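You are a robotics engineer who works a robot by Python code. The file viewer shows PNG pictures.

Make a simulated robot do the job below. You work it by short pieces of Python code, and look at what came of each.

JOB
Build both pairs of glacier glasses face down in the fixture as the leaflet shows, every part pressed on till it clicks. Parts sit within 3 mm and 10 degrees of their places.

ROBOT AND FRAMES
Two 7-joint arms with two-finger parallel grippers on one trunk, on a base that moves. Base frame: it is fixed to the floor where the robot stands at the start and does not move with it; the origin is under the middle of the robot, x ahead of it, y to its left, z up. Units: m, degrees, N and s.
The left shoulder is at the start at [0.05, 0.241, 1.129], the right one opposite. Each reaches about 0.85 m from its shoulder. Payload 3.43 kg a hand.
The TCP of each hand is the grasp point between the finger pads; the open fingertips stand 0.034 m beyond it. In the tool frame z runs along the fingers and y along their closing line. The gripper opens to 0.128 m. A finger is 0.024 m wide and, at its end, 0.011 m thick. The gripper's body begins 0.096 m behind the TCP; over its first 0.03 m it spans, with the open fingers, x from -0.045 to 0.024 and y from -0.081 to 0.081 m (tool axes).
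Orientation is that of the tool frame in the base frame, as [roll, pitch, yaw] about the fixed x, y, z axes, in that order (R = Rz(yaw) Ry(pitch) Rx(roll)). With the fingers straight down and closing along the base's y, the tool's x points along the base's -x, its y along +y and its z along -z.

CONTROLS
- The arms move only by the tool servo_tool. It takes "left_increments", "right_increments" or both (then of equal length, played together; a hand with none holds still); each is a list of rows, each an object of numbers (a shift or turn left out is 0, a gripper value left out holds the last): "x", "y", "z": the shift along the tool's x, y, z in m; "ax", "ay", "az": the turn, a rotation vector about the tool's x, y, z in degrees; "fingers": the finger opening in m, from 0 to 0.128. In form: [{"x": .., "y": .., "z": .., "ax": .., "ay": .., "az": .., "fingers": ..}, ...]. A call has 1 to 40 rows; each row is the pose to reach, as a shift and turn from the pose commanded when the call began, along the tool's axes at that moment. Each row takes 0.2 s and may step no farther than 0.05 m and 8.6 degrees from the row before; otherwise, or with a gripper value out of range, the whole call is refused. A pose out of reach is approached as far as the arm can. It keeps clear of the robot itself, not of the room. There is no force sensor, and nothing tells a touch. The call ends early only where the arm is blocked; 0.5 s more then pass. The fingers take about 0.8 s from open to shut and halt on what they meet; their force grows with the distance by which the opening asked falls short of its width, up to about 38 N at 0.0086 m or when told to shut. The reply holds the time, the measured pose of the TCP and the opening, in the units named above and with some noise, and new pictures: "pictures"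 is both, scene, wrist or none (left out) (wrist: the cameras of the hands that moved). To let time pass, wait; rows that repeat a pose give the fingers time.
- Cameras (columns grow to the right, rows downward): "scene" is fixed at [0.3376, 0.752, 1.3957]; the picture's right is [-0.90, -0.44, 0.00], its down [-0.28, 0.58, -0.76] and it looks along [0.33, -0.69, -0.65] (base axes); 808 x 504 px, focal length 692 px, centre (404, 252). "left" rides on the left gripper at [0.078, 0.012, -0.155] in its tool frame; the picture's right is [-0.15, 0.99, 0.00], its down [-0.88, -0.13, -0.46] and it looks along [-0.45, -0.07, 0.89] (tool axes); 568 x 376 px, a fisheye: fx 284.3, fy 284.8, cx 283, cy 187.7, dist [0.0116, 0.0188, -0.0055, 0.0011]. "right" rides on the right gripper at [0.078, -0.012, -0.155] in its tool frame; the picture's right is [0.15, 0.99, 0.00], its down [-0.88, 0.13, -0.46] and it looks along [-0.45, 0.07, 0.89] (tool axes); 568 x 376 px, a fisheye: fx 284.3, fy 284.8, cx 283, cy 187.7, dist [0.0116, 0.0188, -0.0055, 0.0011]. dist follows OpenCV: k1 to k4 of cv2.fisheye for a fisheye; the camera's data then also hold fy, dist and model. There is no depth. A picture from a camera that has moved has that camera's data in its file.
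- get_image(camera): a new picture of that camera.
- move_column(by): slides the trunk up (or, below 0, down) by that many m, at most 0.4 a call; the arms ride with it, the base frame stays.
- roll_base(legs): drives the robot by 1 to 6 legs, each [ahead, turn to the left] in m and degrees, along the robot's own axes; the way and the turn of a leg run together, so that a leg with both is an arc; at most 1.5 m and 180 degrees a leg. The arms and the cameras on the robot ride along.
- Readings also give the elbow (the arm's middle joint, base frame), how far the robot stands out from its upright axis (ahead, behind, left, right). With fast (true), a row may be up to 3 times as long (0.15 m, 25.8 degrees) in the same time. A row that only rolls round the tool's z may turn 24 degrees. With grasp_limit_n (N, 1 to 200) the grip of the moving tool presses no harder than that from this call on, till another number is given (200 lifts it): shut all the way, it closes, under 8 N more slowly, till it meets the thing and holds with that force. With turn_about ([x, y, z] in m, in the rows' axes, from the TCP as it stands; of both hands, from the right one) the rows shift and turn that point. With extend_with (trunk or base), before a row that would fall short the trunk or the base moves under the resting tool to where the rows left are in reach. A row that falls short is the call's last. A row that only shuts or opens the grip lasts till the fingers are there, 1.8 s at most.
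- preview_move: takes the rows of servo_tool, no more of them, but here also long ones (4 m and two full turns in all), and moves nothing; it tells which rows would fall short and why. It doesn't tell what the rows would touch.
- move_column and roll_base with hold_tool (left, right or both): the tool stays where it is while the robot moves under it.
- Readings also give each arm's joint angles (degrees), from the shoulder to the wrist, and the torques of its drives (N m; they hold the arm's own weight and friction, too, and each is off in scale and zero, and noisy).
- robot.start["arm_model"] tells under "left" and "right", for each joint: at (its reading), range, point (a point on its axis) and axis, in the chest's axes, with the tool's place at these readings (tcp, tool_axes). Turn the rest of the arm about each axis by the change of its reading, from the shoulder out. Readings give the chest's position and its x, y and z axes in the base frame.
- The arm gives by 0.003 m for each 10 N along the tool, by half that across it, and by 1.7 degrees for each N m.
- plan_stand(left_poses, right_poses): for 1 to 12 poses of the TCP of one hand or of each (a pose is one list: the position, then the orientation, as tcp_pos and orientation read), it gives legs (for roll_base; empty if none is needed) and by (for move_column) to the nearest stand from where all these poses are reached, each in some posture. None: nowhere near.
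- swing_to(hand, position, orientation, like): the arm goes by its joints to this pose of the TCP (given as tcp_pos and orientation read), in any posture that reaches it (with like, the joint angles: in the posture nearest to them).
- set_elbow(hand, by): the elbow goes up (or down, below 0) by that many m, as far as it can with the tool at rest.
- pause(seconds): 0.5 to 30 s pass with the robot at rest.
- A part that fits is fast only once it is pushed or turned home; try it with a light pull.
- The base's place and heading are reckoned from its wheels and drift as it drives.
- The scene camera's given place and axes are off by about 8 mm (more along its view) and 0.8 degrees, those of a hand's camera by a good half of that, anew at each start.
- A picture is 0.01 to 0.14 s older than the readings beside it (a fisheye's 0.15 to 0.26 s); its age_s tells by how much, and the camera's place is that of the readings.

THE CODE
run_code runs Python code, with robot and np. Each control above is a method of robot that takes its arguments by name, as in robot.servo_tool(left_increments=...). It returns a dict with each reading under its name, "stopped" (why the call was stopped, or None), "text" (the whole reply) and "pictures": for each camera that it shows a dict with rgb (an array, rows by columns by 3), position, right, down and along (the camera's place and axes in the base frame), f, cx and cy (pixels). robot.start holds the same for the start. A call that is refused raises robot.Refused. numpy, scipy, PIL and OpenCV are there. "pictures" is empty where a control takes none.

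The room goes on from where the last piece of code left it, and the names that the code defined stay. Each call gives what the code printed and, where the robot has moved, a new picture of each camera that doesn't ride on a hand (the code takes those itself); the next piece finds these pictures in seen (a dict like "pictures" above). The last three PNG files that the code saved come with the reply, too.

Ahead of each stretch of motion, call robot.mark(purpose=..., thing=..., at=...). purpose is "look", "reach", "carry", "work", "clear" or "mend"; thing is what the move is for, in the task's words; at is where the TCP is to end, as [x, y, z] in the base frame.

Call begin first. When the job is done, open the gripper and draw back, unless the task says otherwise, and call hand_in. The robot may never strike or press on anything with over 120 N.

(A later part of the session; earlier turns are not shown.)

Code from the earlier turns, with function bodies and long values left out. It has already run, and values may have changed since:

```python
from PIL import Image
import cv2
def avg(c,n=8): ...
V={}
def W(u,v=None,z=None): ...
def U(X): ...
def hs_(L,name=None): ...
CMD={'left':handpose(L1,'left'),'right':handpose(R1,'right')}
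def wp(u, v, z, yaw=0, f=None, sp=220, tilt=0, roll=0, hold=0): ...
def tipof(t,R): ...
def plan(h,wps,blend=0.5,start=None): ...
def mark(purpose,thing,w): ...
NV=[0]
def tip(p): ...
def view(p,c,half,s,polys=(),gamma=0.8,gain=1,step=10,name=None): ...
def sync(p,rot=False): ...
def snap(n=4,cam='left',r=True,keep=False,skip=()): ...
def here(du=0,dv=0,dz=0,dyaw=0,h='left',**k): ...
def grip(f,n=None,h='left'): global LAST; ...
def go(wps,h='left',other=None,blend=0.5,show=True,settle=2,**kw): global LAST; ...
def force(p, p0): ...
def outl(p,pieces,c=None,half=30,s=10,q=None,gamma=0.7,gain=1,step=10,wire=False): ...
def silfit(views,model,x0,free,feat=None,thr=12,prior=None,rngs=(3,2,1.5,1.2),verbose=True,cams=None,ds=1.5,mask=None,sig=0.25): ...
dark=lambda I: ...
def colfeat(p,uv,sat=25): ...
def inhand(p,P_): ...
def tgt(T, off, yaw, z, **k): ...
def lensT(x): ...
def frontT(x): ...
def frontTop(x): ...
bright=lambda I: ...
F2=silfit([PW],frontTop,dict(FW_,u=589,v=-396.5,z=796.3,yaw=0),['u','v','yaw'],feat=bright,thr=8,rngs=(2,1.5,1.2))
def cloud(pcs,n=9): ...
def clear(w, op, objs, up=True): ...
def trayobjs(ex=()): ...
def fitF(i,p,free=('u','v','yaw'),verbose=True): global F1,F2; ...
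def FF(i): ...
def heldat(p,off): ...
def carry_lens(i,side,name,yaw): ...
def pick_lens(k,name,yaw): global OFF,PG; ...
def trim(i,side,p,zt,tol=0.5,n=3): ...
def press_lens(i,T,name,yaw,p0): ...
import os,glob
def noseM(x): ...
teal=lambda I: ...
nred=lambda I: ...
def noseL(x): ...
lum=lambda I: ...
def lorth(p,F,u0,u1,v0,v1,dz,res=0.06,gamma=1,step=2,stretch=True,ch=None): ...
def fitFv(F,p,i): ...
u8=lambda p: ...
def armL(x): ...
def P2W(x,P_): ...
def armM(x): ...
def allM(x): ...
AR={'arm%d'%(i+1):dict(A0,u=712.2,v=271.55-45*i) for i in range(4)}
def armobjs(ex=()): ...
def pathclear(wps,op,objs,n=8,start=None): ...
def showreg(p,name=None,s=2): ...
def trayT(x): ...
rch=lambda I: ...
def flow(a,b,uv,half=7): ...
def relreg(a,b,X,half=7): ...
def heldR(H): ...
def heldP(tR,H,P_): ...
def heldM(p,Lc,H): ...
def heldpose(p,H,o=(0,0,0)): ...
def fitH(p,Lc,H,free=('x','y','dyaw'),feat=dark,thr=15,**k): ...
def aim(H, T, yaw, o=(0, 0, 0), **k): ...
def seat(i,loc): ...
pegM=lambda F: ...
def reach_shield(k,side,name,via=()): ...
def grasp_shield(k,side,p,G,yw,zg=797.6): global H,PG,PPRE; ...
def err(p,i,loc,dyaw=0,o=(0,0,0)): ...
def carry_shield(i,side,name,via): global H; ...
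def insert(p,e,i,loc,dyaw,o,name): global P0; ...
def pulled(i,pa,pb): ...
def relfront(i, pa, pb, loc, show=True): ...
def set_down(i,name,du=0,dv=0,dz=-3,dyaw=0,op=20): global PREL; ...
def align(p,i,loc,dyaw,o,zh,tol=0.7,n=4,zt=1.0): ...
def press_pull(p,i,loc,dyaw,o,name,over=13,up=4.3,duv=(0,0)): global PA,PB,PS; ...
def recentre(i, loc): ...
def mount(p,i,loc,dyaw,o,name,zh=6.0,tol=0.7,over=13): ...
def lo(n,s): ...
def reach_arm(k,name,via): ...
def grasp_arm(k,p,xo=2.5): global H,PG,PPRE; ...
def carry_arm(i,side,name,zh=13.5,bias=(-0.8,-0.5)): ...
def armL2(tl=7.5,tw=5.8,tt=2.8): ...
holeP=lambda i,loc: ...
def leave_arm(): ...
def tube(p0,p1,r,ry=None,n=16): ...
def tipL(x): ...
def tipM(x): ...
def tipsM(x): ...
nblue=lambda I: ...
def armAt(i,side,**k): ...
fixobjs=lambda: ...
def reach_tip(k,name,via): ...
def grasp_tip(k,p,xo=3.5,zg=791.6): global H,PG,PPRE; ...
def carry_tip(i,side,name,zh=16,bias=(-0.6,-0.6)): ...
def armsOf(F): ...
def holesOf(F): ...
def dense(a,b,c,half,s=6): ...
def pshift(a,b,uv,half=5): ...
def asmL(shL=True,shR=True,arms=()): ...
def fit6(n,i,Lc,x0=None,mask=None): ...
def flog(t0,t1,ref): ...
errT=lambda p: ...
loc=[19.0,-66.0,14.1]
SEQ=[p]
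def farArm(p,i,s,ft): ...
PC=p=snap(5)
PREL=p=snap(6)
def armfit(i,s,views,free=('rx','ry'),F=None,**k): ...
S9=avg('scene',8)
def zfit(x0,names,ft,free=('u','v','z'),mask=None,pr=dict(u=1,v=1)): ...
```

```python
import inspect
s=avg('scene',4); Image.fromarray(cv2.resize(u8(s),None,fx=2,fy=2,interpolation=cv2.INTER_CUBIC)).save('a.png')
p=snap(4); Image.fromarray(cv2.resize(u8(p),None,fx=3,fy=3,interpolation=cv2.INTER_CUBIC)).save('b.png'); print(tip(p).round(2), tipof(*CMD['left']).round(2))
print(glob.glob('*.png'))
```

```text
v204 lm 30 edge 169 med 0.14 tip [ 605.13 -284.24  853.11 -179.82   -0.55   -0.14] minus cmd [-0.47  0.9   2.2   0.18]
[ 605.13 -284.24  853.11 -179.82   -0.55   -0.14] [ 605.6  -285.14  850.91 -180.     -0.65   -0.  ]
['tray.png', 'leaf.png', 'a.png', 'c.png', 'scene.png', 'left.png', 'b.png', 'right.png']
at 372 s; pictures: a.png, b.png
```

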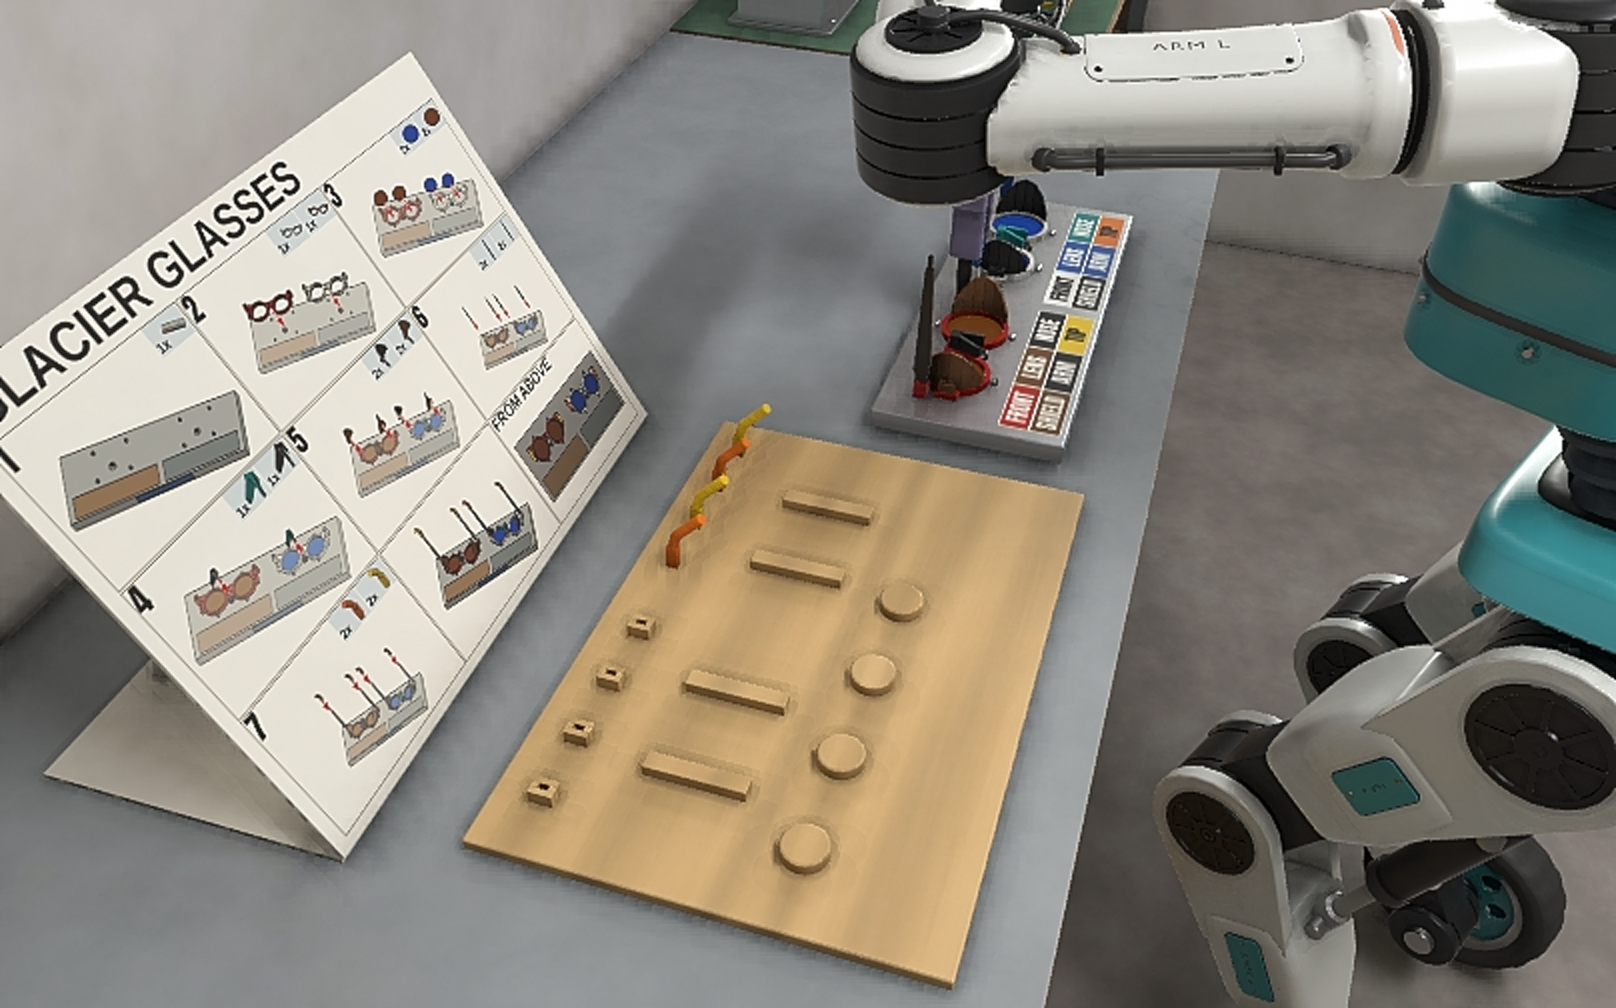

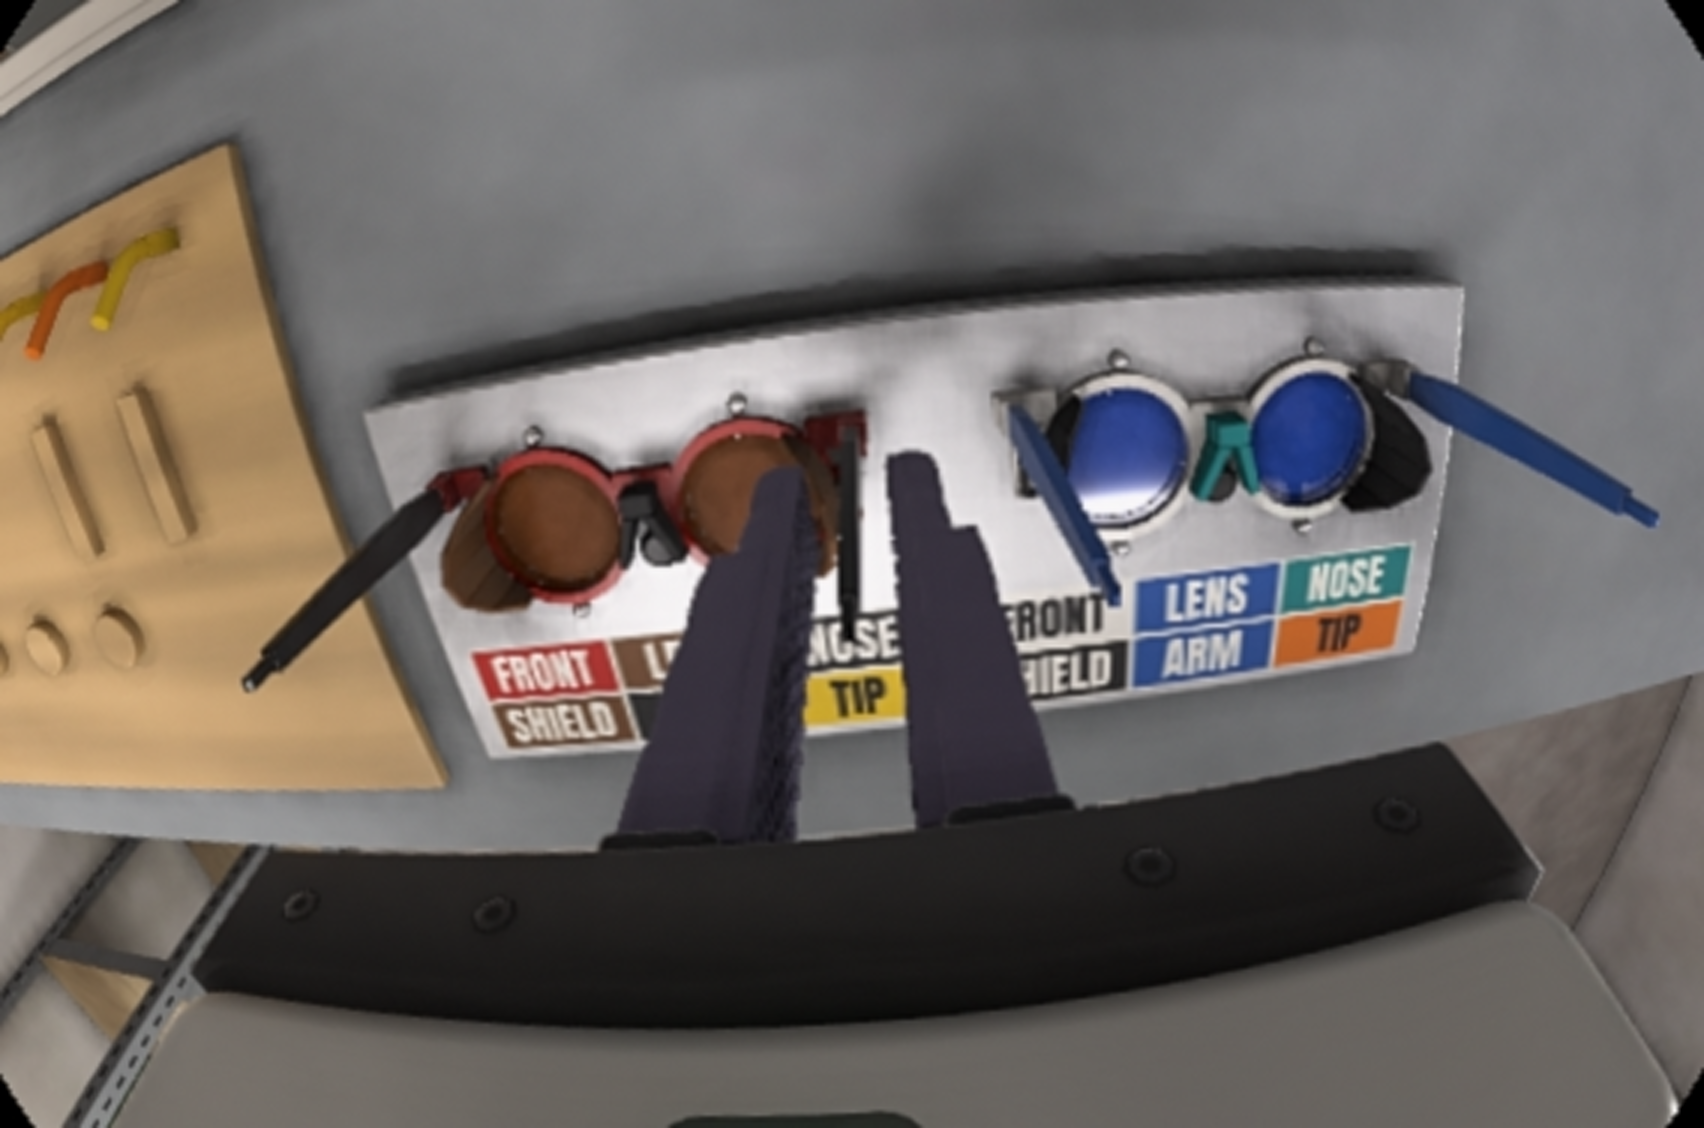

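```python
s=avg('scene',12); im=u8(s)
b=cv2.resize(im[230:400,130:330],None,fx=8,fy=8,interpolation=cv2.INTER_LANCZOS4); Image.fromarray(b).save('a.png')
Image.open('leaf.png').save('b.png'); print(Image.open('leaf.png').size)
```

```text
(1800, 1300)
at 372 s; pictures: a.png, b.png
```

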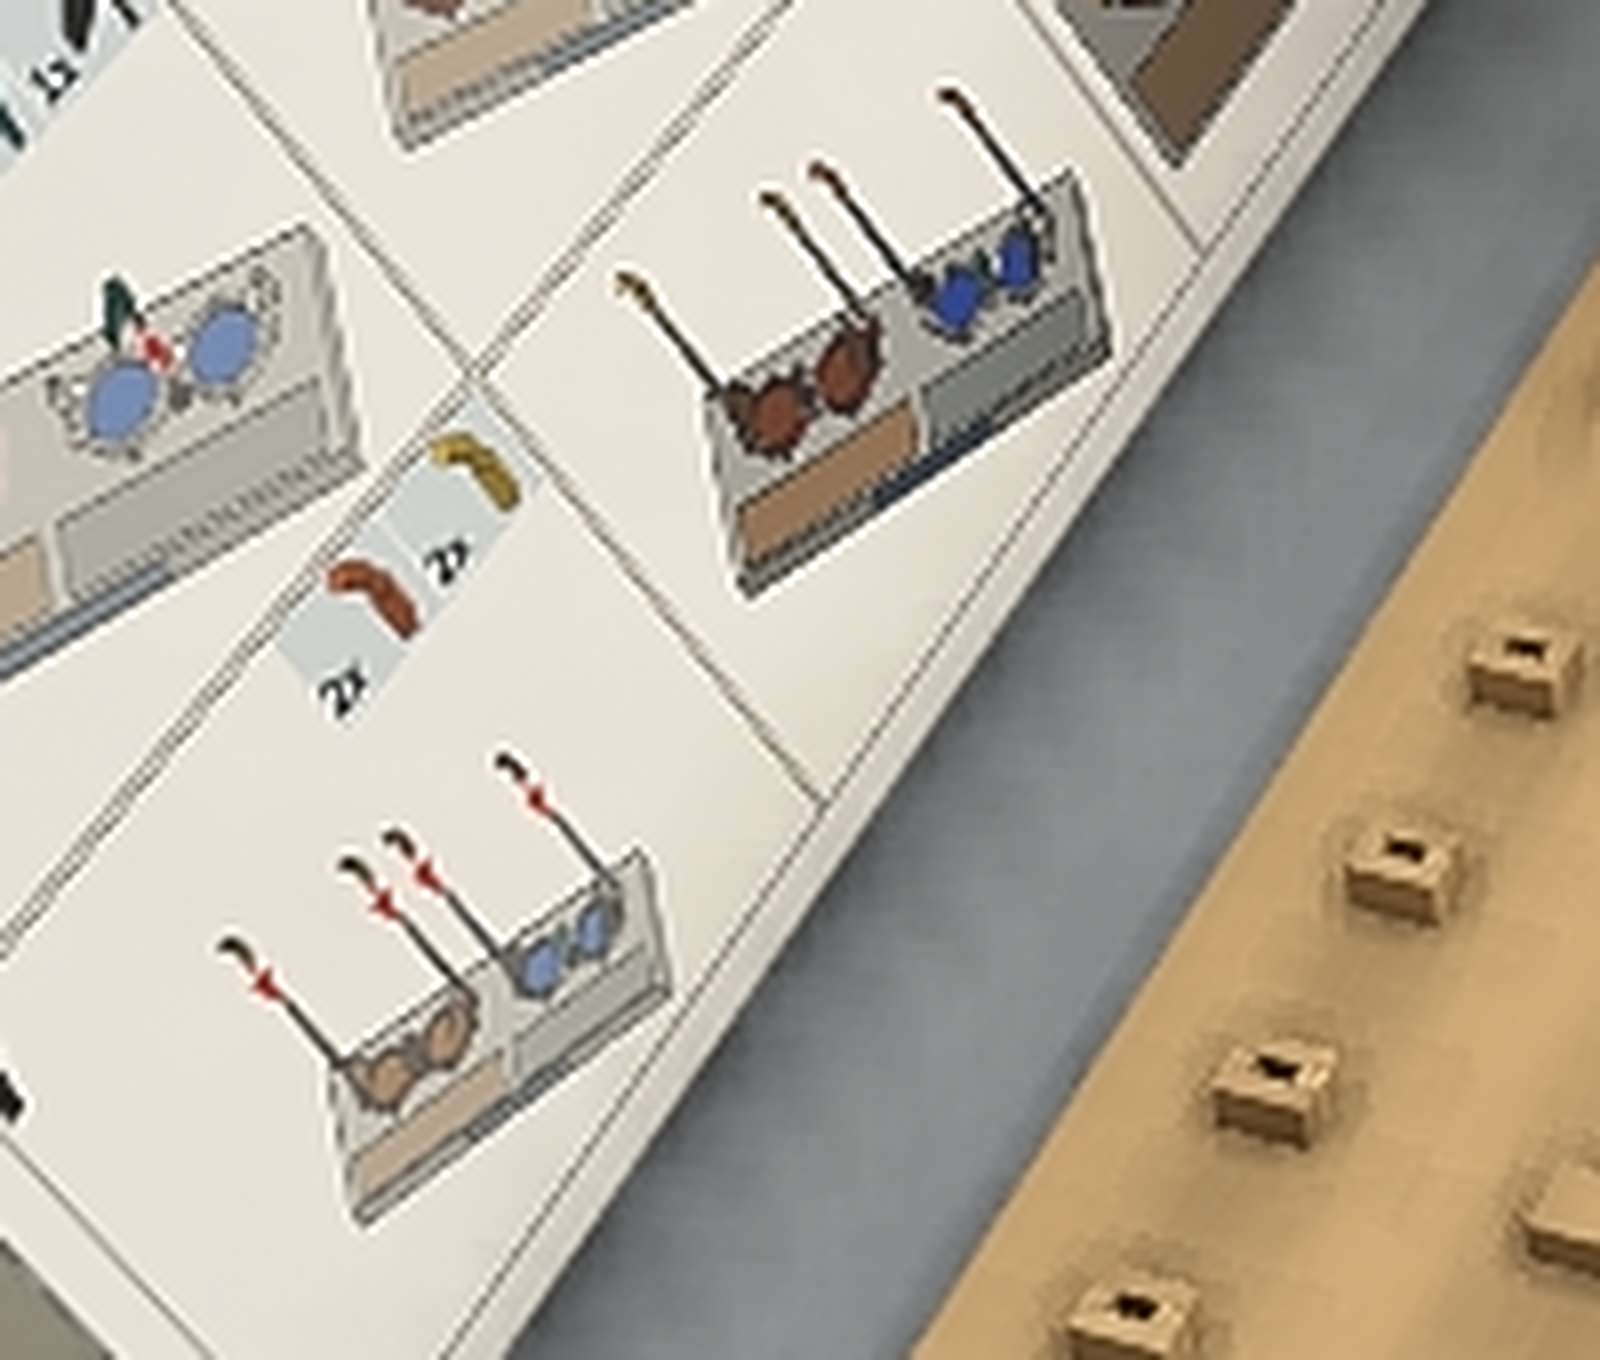

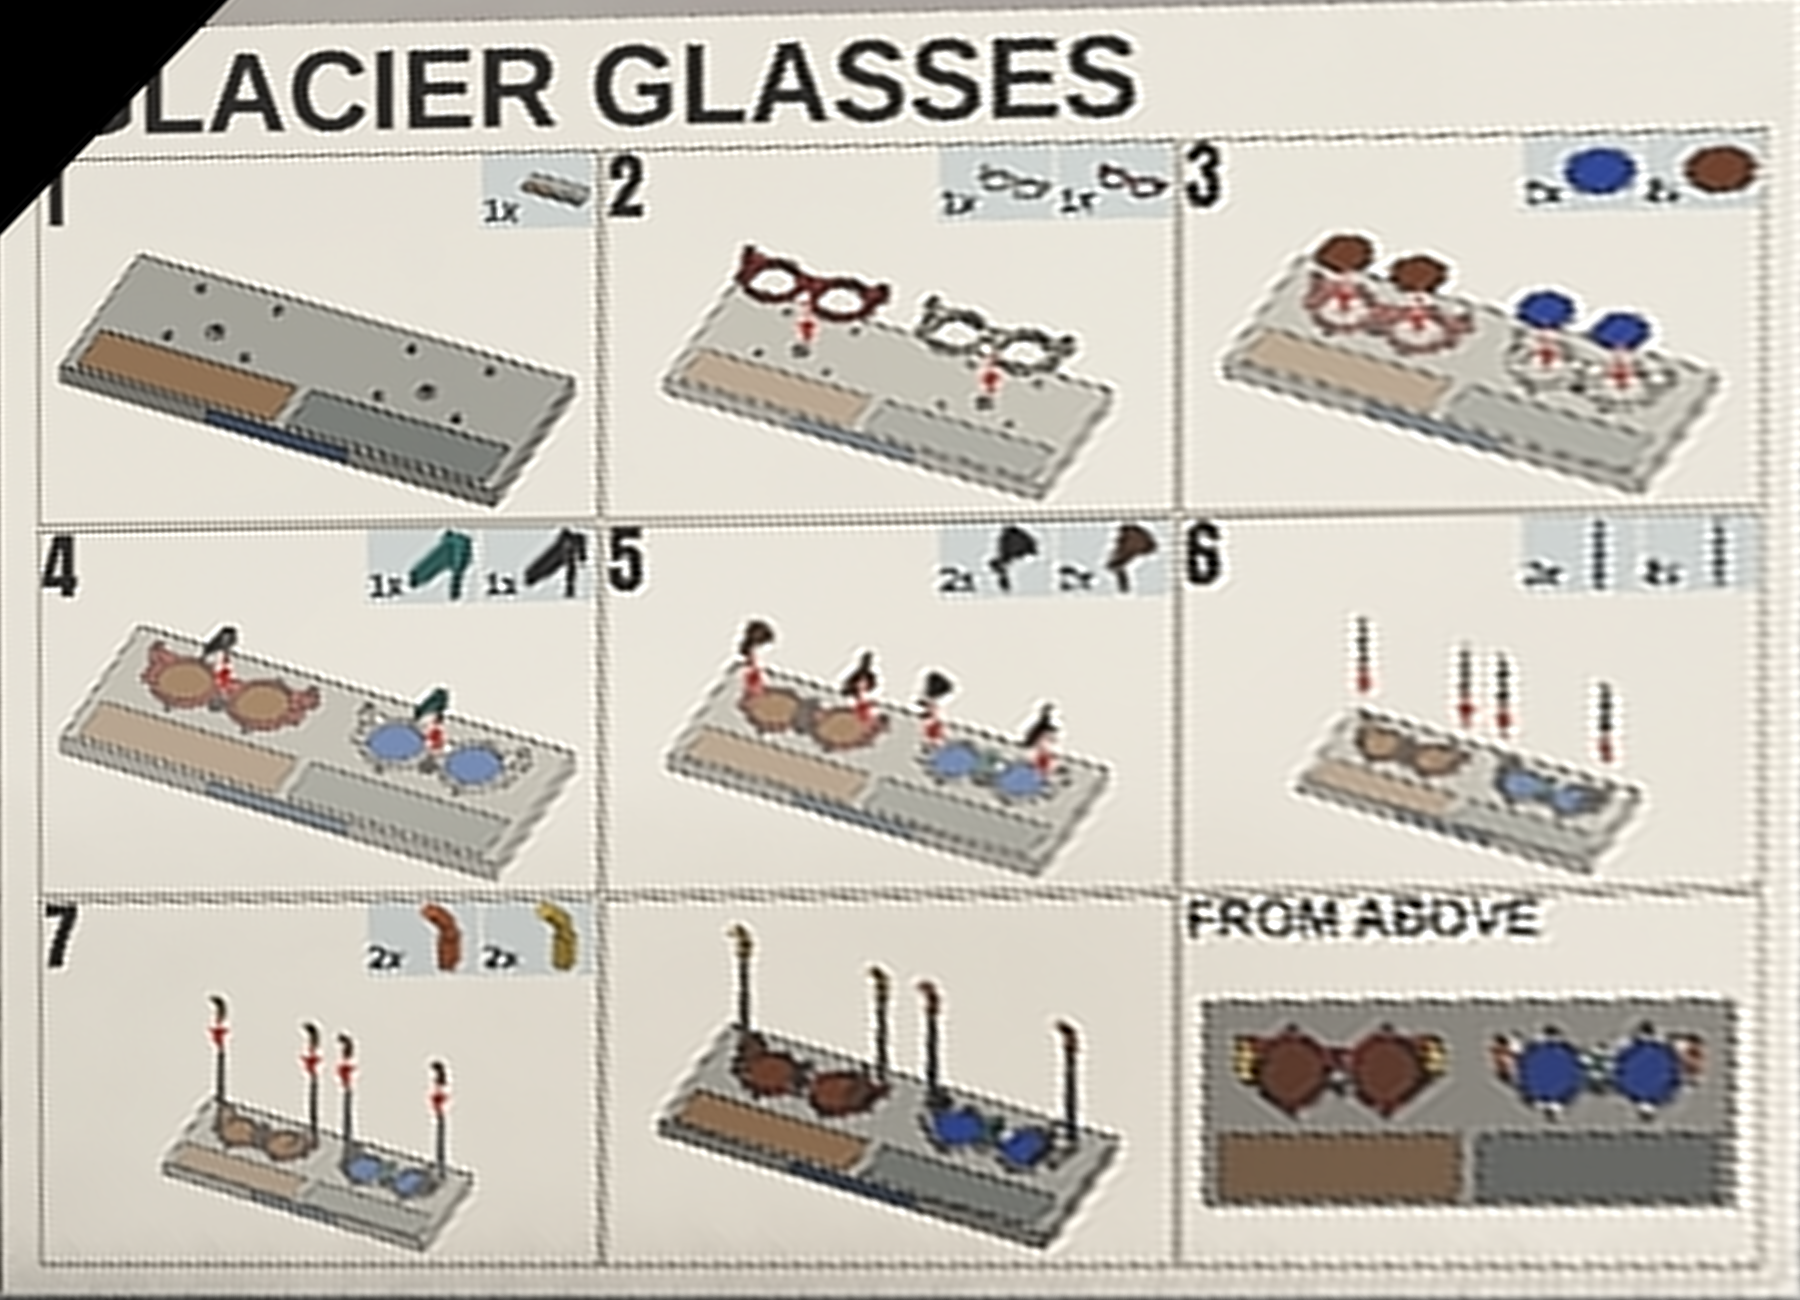

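```python
sync(p); c=tipof(*CMD['left'])
xa=armAt(2,1); print(xa['u'],xa['v'])
end=wp(605.5,-331.2,850.5,-180,sp=55)
path=[wp(c[0],c[1],c[2],-180),wp(c[0]+27,c[1],c[2],-180,sp=75),wp(c[0]+36,c[1]-23,852,-180,sp=110),wp(c[0]+29,-331.2,851,-180,sp=110),end]
print(pathclear(path,18,fixobjs(),n=15))
rows,_=plan('left',path[1:],0.4)
t0,R0_=CMD['left']
for r_ in rows: print(U(t0+R0_@np.array([r_['x'],r_['y'],r_['z']])+R0_[:,2]*0.034).round(1))
```

```text
607.9041659398275 -330.8014213988729
{'A1-1': 7.1, 'A2+1': 6.8}
[ 608.8 -284.2  853.1]
[ 619.1 -284.3  853.1]
[ 631.5 -290.4  852.8]
[ 637.7 -305.6  852.1]
[ 635.3 -322.6  851.3]
[ 626.6 -330.6  850.9]
[ 616.2 -331.2  850.7]
[ 608.6 -331.2  850.5]
[ 605.9 -331.2  850.5]
at 372 s; pictures: none, as the robot has not moved
```

```python
path=[wp(c[0]+30,c[1],c[2]-0.5,-180,sp=75),wp(c[0]+39,c[1]-23,852,-180,sp=110),wp(c[0]+32,-331.2,851,-180,sp=110),end]
mark("mend","blue arm (white front, left): grip to test it",end)
go(path,blend=0.4,settle=2)
p=snap(5); nA='v%d'%NV[0]; Fk=fitF(2,p)
x=armfit(2,1,[p],free=('u','v','rx'),u=608.3,v=-330.9,z=810.7)
print(inhand(p,W(x['u'],x['v'],810.7)).round(2), inhand(p,P2W(x,[0,0,50])).round(2))
hs_([outl(p,armM(x),c=(285,170),half=(45,60),s=8),view(p,(285,170),(45,60),8,gamma=0.7)],'a.png')
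```

```text
t 374.0 rows 12 cmd [ 605.5 -331.2  850.5 -180. ] read [ 604.2 -331.5  852.4 -179.7] w 0.0182 q [84, 33, -82, 98, 85, -95, -90] chest 1.1261
v205 lm 29 edge 118 med 0.14 tip [ 606.97 -331.15  850.82 -179.83   -0.11   -0.25] minus cmd [1.47 0.05 0.32 0.17]
u=589.32(0.05) v=-396.68(0.11) yaw=0.25(0.09) n [158] med 0.23
u=608.15(0.15) v=-330.66(0.10) rx=0.17(0.07) n [150] med 0.16
[ 1.09 -0.66 40.12] [ 1.19 -0.29 -9.88]
at 374 s; pictures: scene, a.png
```

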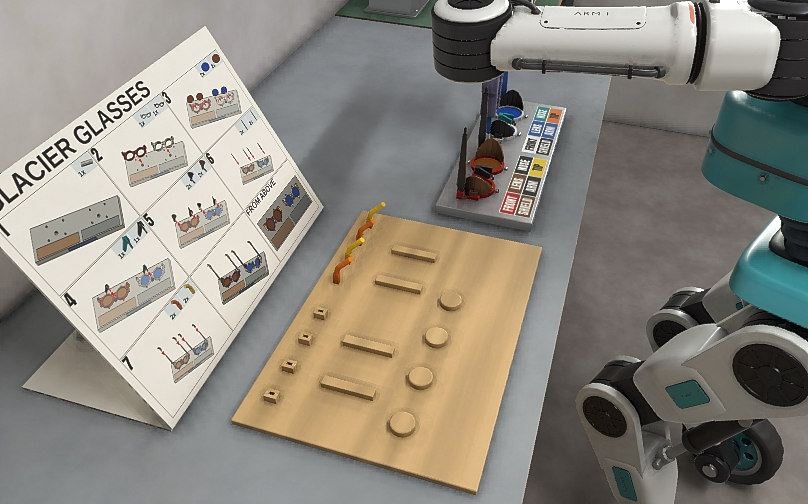

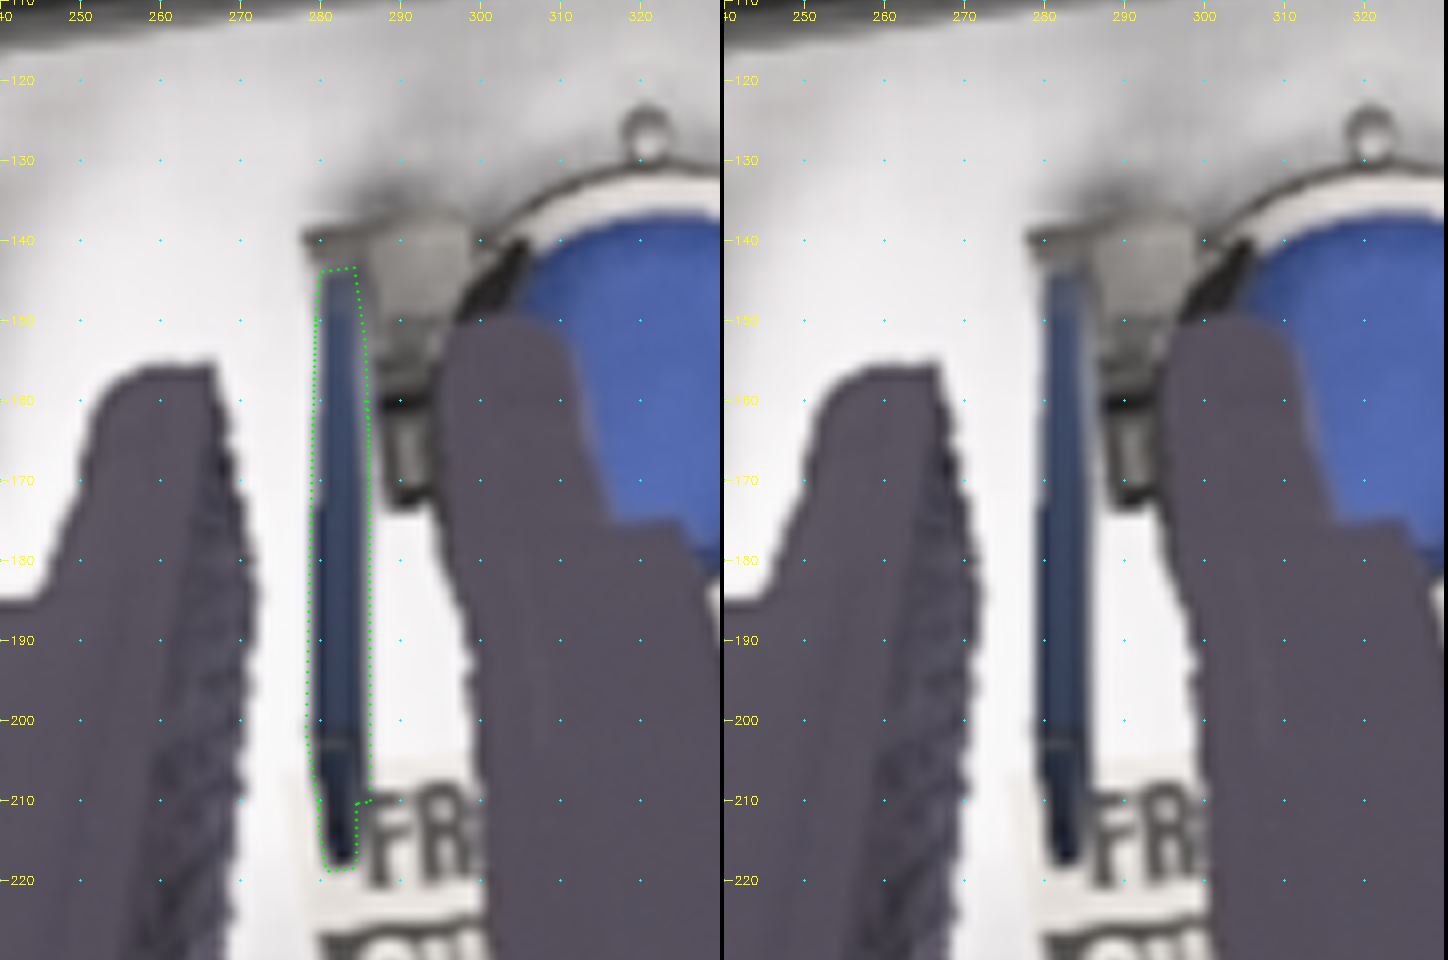

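```python
mark("work","blue arm (white front, left): grip and light pull",here(dz=4))
grip(0,30); PG=pa=snap(5); nG='v%d'%NV[0]; print('force',force(pa,p)); fitF(2,pa)
for nm_,uv in dict(hinge=(280,140),slot=(292,171),rim=(310,134),pin=(321,127),peg=(283,217)).items(): print(nm_,pshift(nA,nG,uv))
go([here(dz=4.0,dv=-0.7,du=-0.2,sp=15)],blend=0.2,settle=2)
pb=snap(5); nP='v%d'%NV[0]; print('force',force(pb,pa),'moved',(tip(pb)-tip(pa)).round(2))
for nm_,uv in dict(hinge=(280,140),slot=(292,171),rim=(310,134),pin=(321,127),peg=(283,217)).items(): print(nm_,pshift(nG,nP,uv))
hs_([view(q_,(300,150),(35,40),8,gamma=0.9) for q_ in (p,pa,pb)],'a.png')
```

```text
t 375.0 w 0.0031 
v206 lm 31 edge 119 med 0.16 tip [ 607.06 -331.05  850.87 -179.82   -0.04   -0.24] minus cmd [1.56 0.15 0.37 0.18]
force [-0.6 -1.   0.2]
u=589.32(0.05) v=-396.88(0.12) yaw=0.28(0.08) n [140] med 0.15
hinge ([0.21, -0.02], 0.07)
slot ([-0.46, 6.81], 1.39)
rim ([0.47, -0.14], 0.09)
pin ([-0.01, -0.01], 0.15)
peg ([-1.34, -0.77], 1.2)
t 376.1 rows 5 cmd [ 605.3 -331.9  854.5 -180. ] read [ 603.8 -330.9  855.3 -179.7] w 0.0031 q [84, 33, -82, 98, 85, -95, -90] chest 1.1261
v207 lm 31 edge 120 med 0.14 tip [ 605.74 -331.68  854.4  -179.82   -0.03   -0.23] minus cmd [ 0.44  0.22 -0.1   0.18]
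force [-0.   1.1  0.5] moved [-1.32 -0.62  3.53  0.    0.02  0.01]
hinge ([0.19, -1.53], 0.23)
slot ([-0.14, -0.35], 0.3)
rim ([-0.06, -1.41], 0.24)
pin ([-1.31, -1.91], 0.49)
peg ([-0.15, -0.1], 0.16)
at 376 s; pictures: scene, a.png
```

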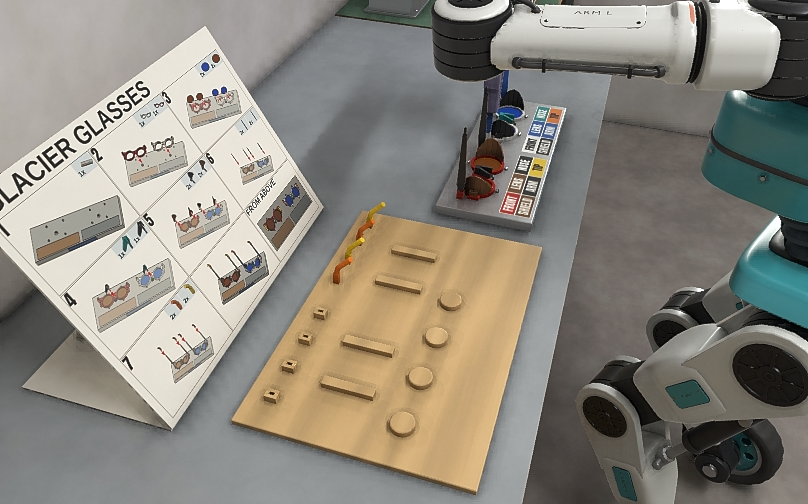

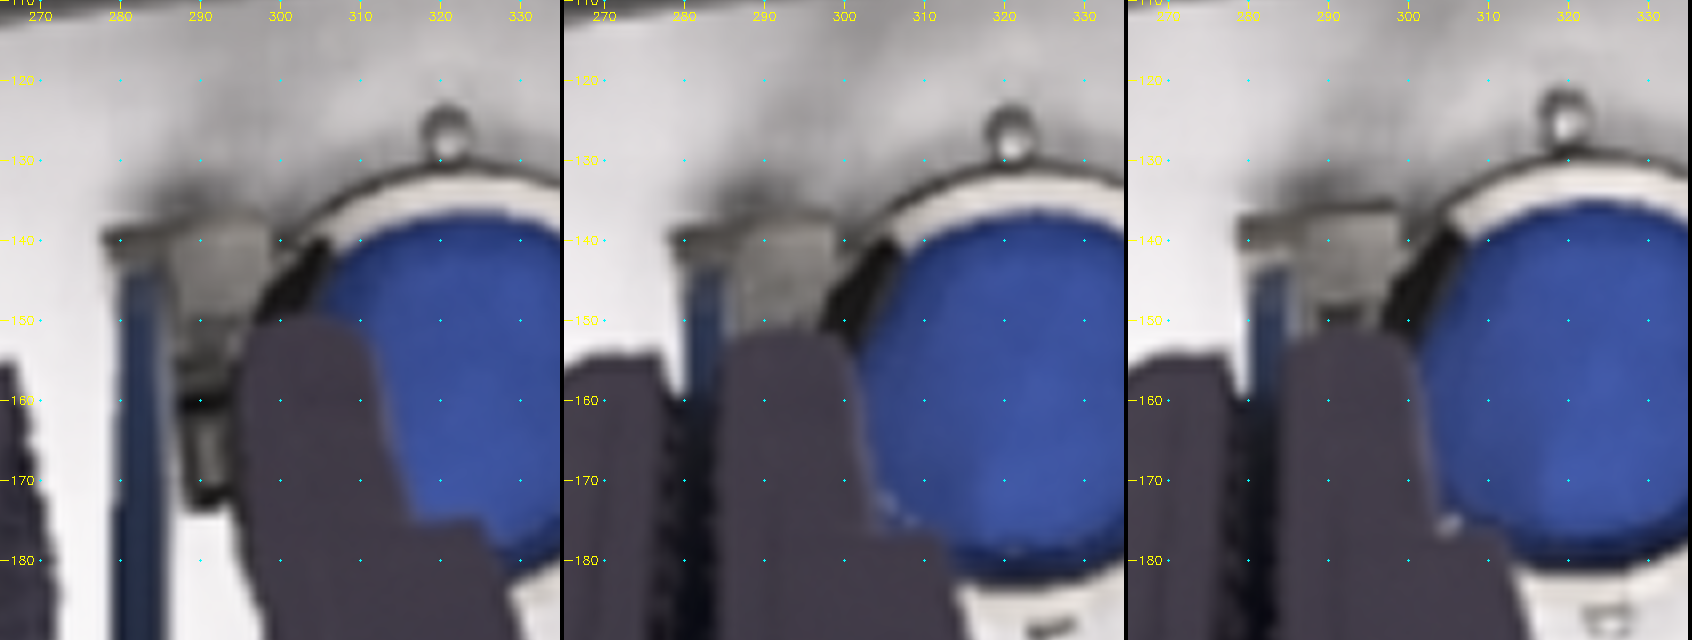

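```python
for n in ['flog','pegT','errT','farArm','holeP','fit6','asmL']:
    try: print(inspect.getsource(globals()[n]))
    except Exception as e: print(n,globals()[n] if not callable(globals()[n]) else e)
o=inhand(pa,W(608.15,-330.85,810.7)); print(o)
H=dict(x=o[0],y=0.0,z=o[2],dyaw=180.0,rx=0.0,ry=0.0); loc=[19.0,66.0,14.1]
print(heldpose(pa,H).round(2),heldpose(pb,H).round(2))
mark("mend","blue arm (white front, left): lift clear",here(dz=8))
go([here(dz=8.0,dv=-0.3,du=0.2,sp=25)],blend=0.2,settle=2)
pc=snap(5); nC='v%d'%NV[0]; fitF(2,pc); print('force',force(pc,pa),'err',err(pc,2,loc).round(2))
hs_([view(pb,(290,145),(25,25),12,gamma=0.9),view(pc,(290,145),(25,25),12,gamma=0.9),outl(pc,heldM(pc,armL2(),H),c=(290,145),half=25,s=12,gamma=0.9)],'a.png')
```

```text
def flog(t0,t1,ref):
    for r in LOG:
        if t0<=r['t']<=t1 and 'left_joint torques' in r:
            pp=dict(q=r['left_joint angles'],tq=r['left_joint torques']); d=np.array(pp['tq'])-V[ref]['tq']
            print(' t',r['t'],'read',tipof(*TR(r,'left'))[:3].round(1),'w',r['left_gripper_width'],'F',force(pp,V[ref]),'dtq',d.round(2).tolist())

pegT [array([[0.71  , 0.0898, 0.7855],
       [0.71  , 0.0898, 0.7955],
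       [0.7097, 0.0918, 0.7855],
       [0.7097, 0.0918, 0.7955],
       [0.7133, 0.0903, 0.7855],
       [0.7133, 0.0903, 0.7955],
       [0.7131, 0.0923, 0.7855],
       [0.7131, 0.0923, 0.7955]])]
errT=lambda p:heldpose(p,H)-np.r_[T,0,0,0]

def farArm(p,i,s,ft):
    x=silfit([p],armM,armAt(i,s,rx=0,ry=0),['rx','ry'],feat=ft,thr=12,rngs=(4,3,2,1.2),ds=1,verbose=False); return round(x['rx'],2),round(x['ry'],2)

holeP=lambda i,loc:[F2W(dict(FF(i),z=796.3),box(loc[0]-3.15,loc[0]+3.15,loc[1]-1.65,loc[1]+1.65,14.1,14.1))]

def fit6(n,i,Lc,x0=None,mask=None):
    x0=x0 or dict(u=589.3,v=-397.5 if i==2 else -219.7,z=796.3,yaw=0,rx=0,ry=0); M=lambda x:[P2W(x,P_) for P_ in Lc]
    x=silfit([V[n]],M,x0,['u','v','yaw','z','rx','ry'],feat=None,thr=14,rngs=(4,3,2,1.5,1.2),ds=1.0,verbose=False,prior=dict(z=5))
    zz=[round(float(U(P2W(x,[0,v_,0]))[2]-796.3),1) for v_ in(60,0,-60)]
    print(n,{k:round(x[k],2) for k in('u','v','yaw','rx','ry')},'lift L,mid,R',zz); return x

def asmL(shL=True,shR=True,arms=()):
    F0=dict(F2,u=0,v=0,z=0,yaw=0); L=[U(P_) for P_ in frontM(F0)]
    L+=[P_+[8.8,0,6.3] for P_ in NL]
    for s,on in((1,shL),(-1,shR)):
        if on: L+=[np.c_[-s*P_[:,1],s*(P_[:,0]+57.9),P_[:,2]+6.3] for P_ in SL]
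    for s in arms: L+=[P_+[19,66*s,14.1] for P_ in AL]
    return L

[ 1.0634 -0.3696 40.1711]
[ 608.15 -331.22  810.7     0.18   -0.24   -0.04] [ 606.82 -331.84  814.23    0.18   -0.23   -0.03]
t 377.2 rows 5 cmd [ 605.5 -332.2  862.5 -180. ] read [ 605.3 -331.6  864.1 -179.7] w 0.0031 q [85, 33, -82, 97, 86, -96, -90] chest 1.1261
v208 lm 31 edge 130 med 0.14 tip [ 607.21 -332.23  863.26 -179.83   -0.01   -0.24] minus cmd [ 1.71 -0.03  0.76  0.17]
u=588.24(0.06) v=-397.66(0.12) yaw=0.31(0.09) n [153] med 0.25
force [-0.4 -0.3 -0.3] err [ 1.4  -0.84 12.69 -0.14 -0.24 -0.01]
at 377 s; pictures: scene, a.png
```

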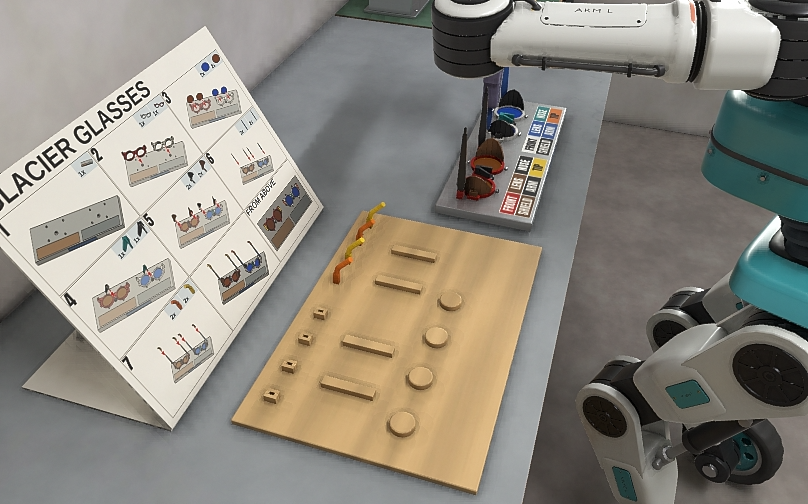

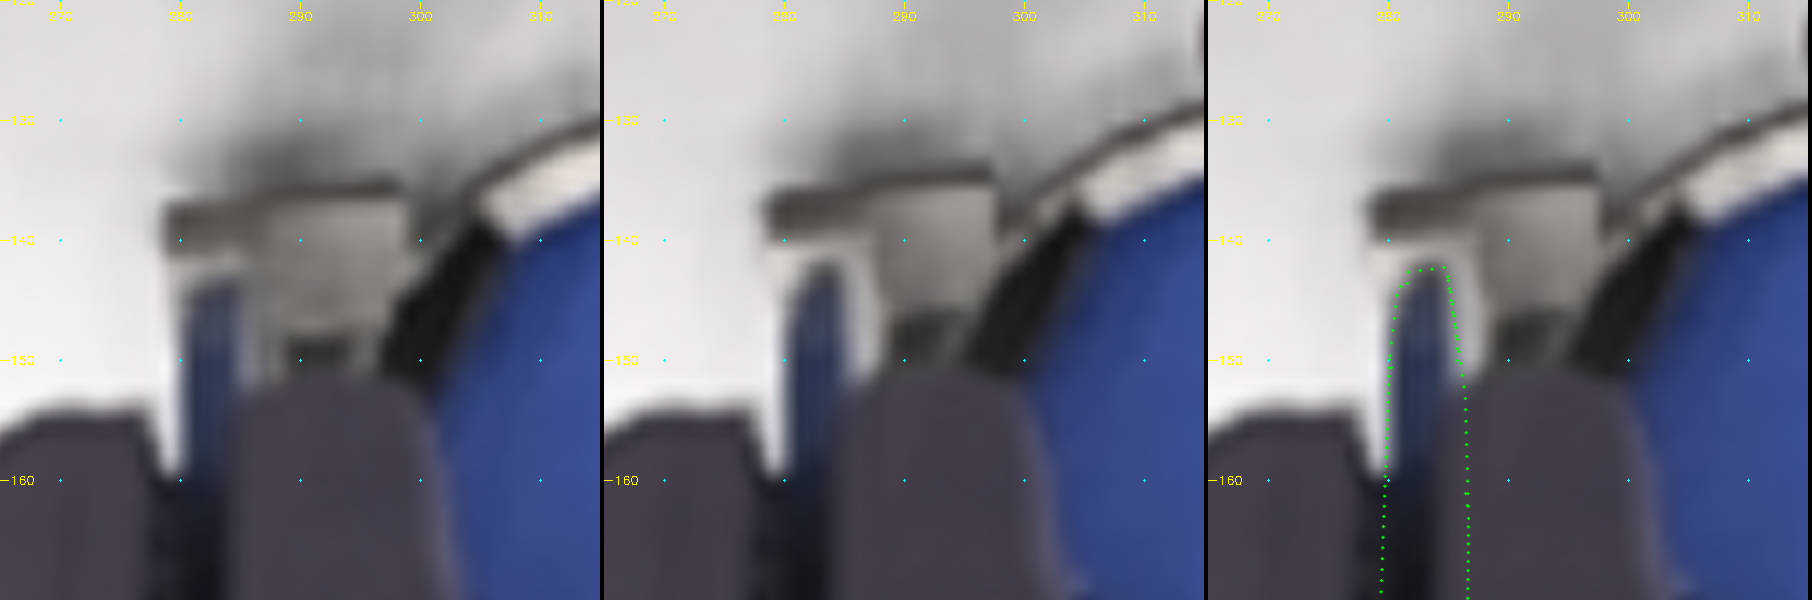

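```python
H['y']=-0.33
mark("mend","blue arm (white front, left): line up over its hinge",here(dz=-4))
go([here(du=-0.8,dv=0.5,dz=-3.2,sp=10)],blend=0.15,settle=2)
p=snap(5); fitF(2,p); e=err(p,2,loc); print(e.round(2))
hs_([view(p,(290,145),(25,25),12,gamma=0.9),outl(p,heldM(p,armL2(),H),c=(290,145),half=25,s=12,gamma=0.9)],'a.png')
```

```text
t 378.3 rows 5 cmd [ 604.7 -331.7  859.3 -180. ] read [ 603.8 -330.8  861.9 -179.7] w 0.0031 q [84, 33, -82, 98, 86, -96, -90] chest 1.1261
v209 lm 31 edge 124 med 0.12 tip [ 605.63 -331.32  860.82 -179.83   -0.04   -0.23] minus cmd [0.93 0.38 1.52 0.17]
u=588.20(0.06) v=-397.74(0.12) yaw=0.27(0.09) n [151] med 0.25
[-0.16  0.5  10.25 -0.1  -0.23 -0.04]
at 378 s; pictures: scene, a.png
```

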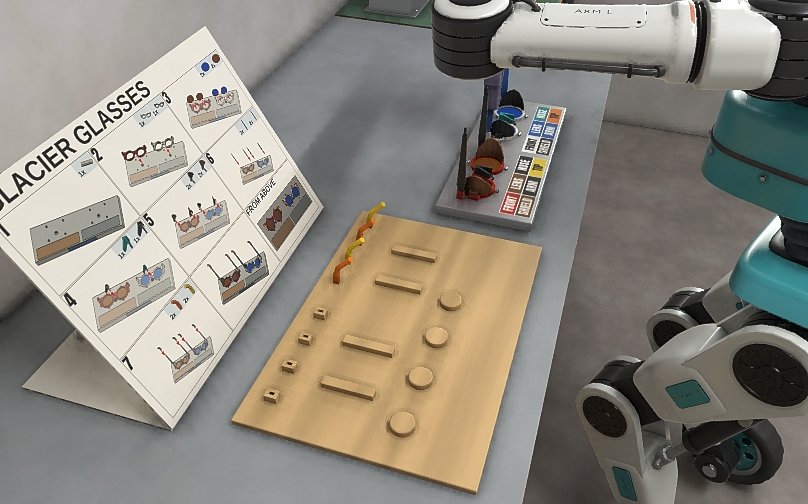

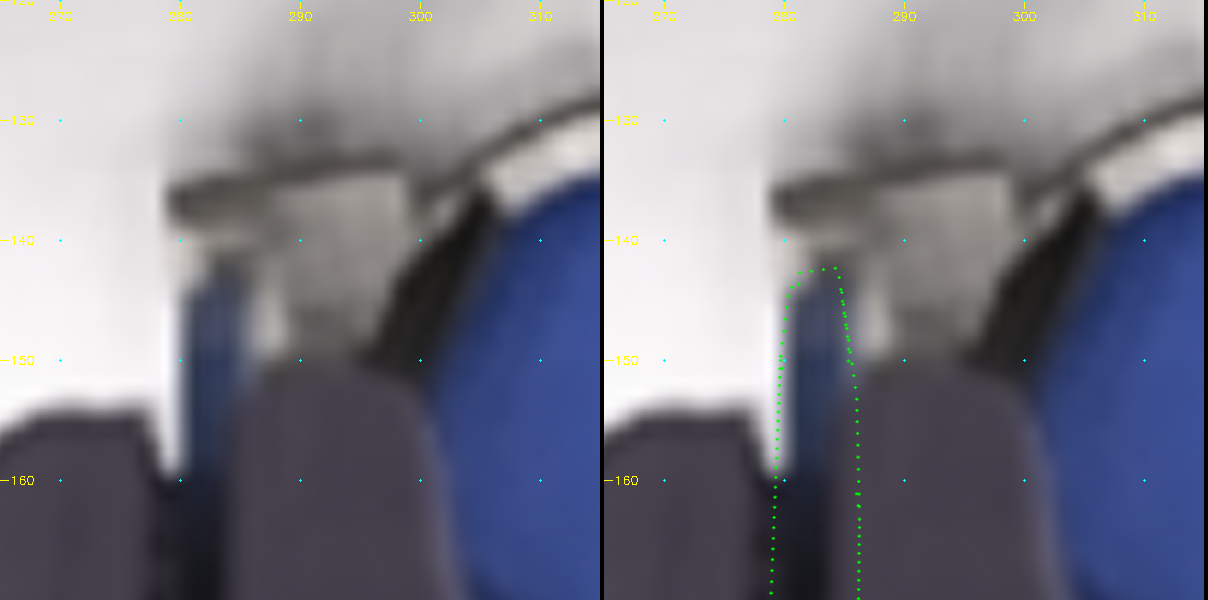

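```python
P0=p; mark("work","blue arm (white front, left): press home",here(dz=-10.5))
go([here(du=0.1,dv=-0.1,dz=-11.0,sp=12)],blend=0.1,settle=2)
p=snap(5); nI='v%d'%NV[0]; fitF(2,p); e=err(p,2,loc); print('in: err',e.round(2),'force',force(p,P0))
for nm_,uv in dict(hinge=(280,140),rim=(310,134),pin=(321,127),peg=(283,217)).items(): print(nm_,pshift(nG,nI,uv))
hs_([view(q_,(300,150),(35,40),8,gamma=0.9) for q_ in (pa,p)],'a.png')
```

```text
t 380.0 rows 8 cmd [ 604.8 -331.8  848.3 -180. ] read [ 603.6 -331.3  851.9 -179.7] w 0.0031 q [83, 33, -82, 98, 85, -95, -90] chest 1.1261
v210 lm 31 edge 115 med 0.13 tip [ 605.76 -331.86  851.07 -179.84   -0.08   -0.18] minus cmd [ 0.96 -0.06  2.77  0.16]
u=588.12(0.05) v=-397.66(0.12) yaw=0.33(0.09) n [128] med 0.13
in: err [ 0.13 -0.1   0.5  -0.16 -0.18 -0.08] force [ 0.7 -1.6 -4.5]
hinge ([0.02, -0.02], 0.06)
rim ([0.18, -0.27], 0.19)
pin ([-0.95, -1.02], 0.59)
peg ([-0.18, -0.09], 0.13)
at 380 s; pictures: scene, a.png
```

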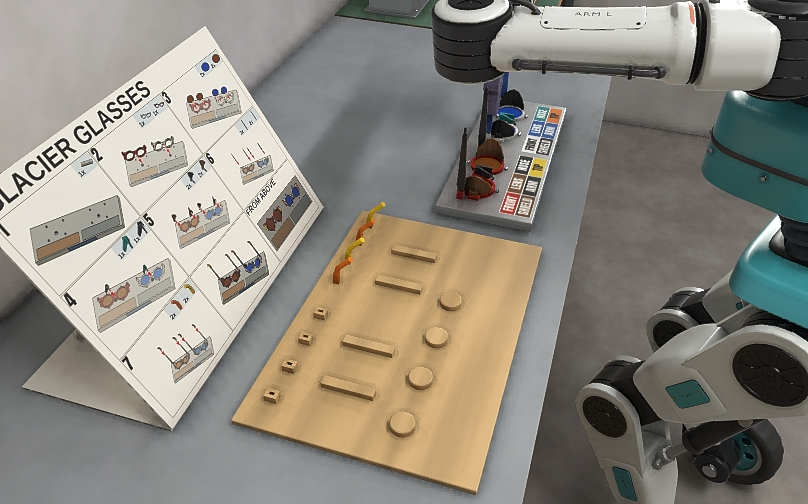

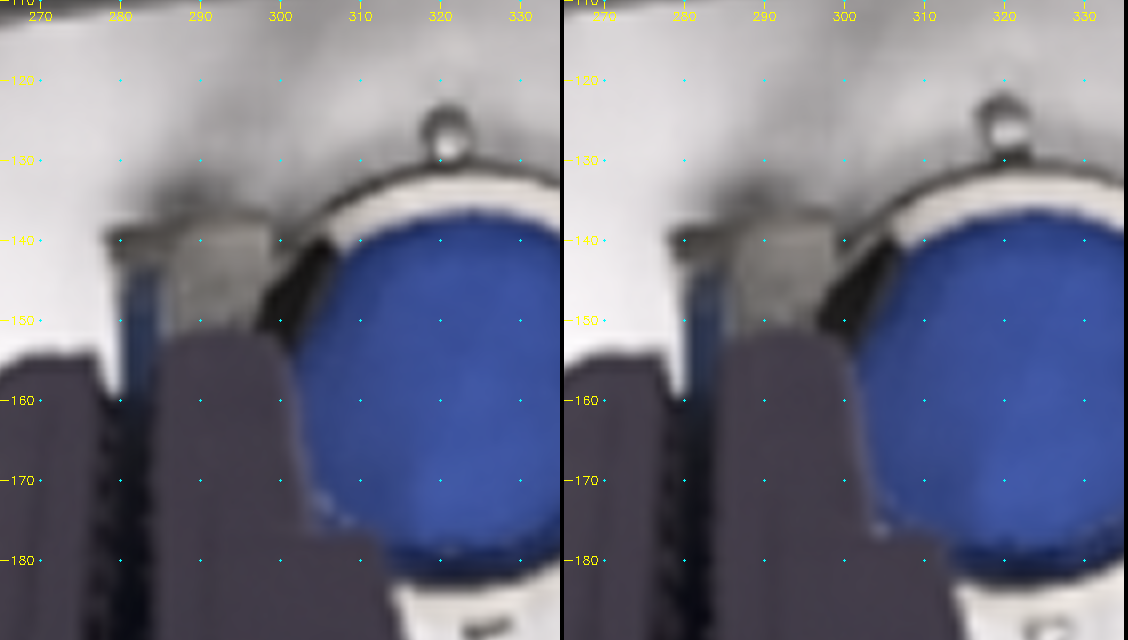

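```python
go([here(dz=-8.0,sp=14)],blend=0.1,settle=2)
pp=snap(5); nPr='v%d'%NV[0]; fitF(2,pp); e=err(pp,2,loc); print('pressed: err',e.round(2),'force',force(pp,P0))
for nm_,uv in dict(hinge=(280,140),rim=(310,134),pin=(320,126),peg=(283,217)).items(): print(nm_,pshift(nI,nPr,uv))
hs_([view(q_,(300,150),(35,40),8,gamma=0.9) for q_ in (p,pp)],'a.png')
```

```text
t 381.3 rows 6 cmd [ 604.8 -331.8  840.3 -180. ] read [ 603.8 -331.3  851.7 -179.7] w 0.0031 q [83, 33, -82, 97, 85, -95, -90] chest 1.1277
v211 lm 31 edge 113 med 0.13 tip [ 605.88 -331.73  850.47 -179.86   -0.12   -0.31] minus cmd [ 1.08  0.07 10.17  0.14]
u=588.00(0.05) v=-397.61(0.12) yaw=0.01(0.09) n [154] med 0.25
pressed: err [ 0.05 -0.01 -0.1   0.13 -0.31 -0.12] force [  1.4  -5.4 -19.8]
hinge ([0.1, 0.15], 0.09)
rim ([0.26, 0.23], 0.16)
pin ([0.4, 0.3], 0.25)
peg ([0.02, 0.06], 0.04)
at 381 s; pictures: scene, a.png
```

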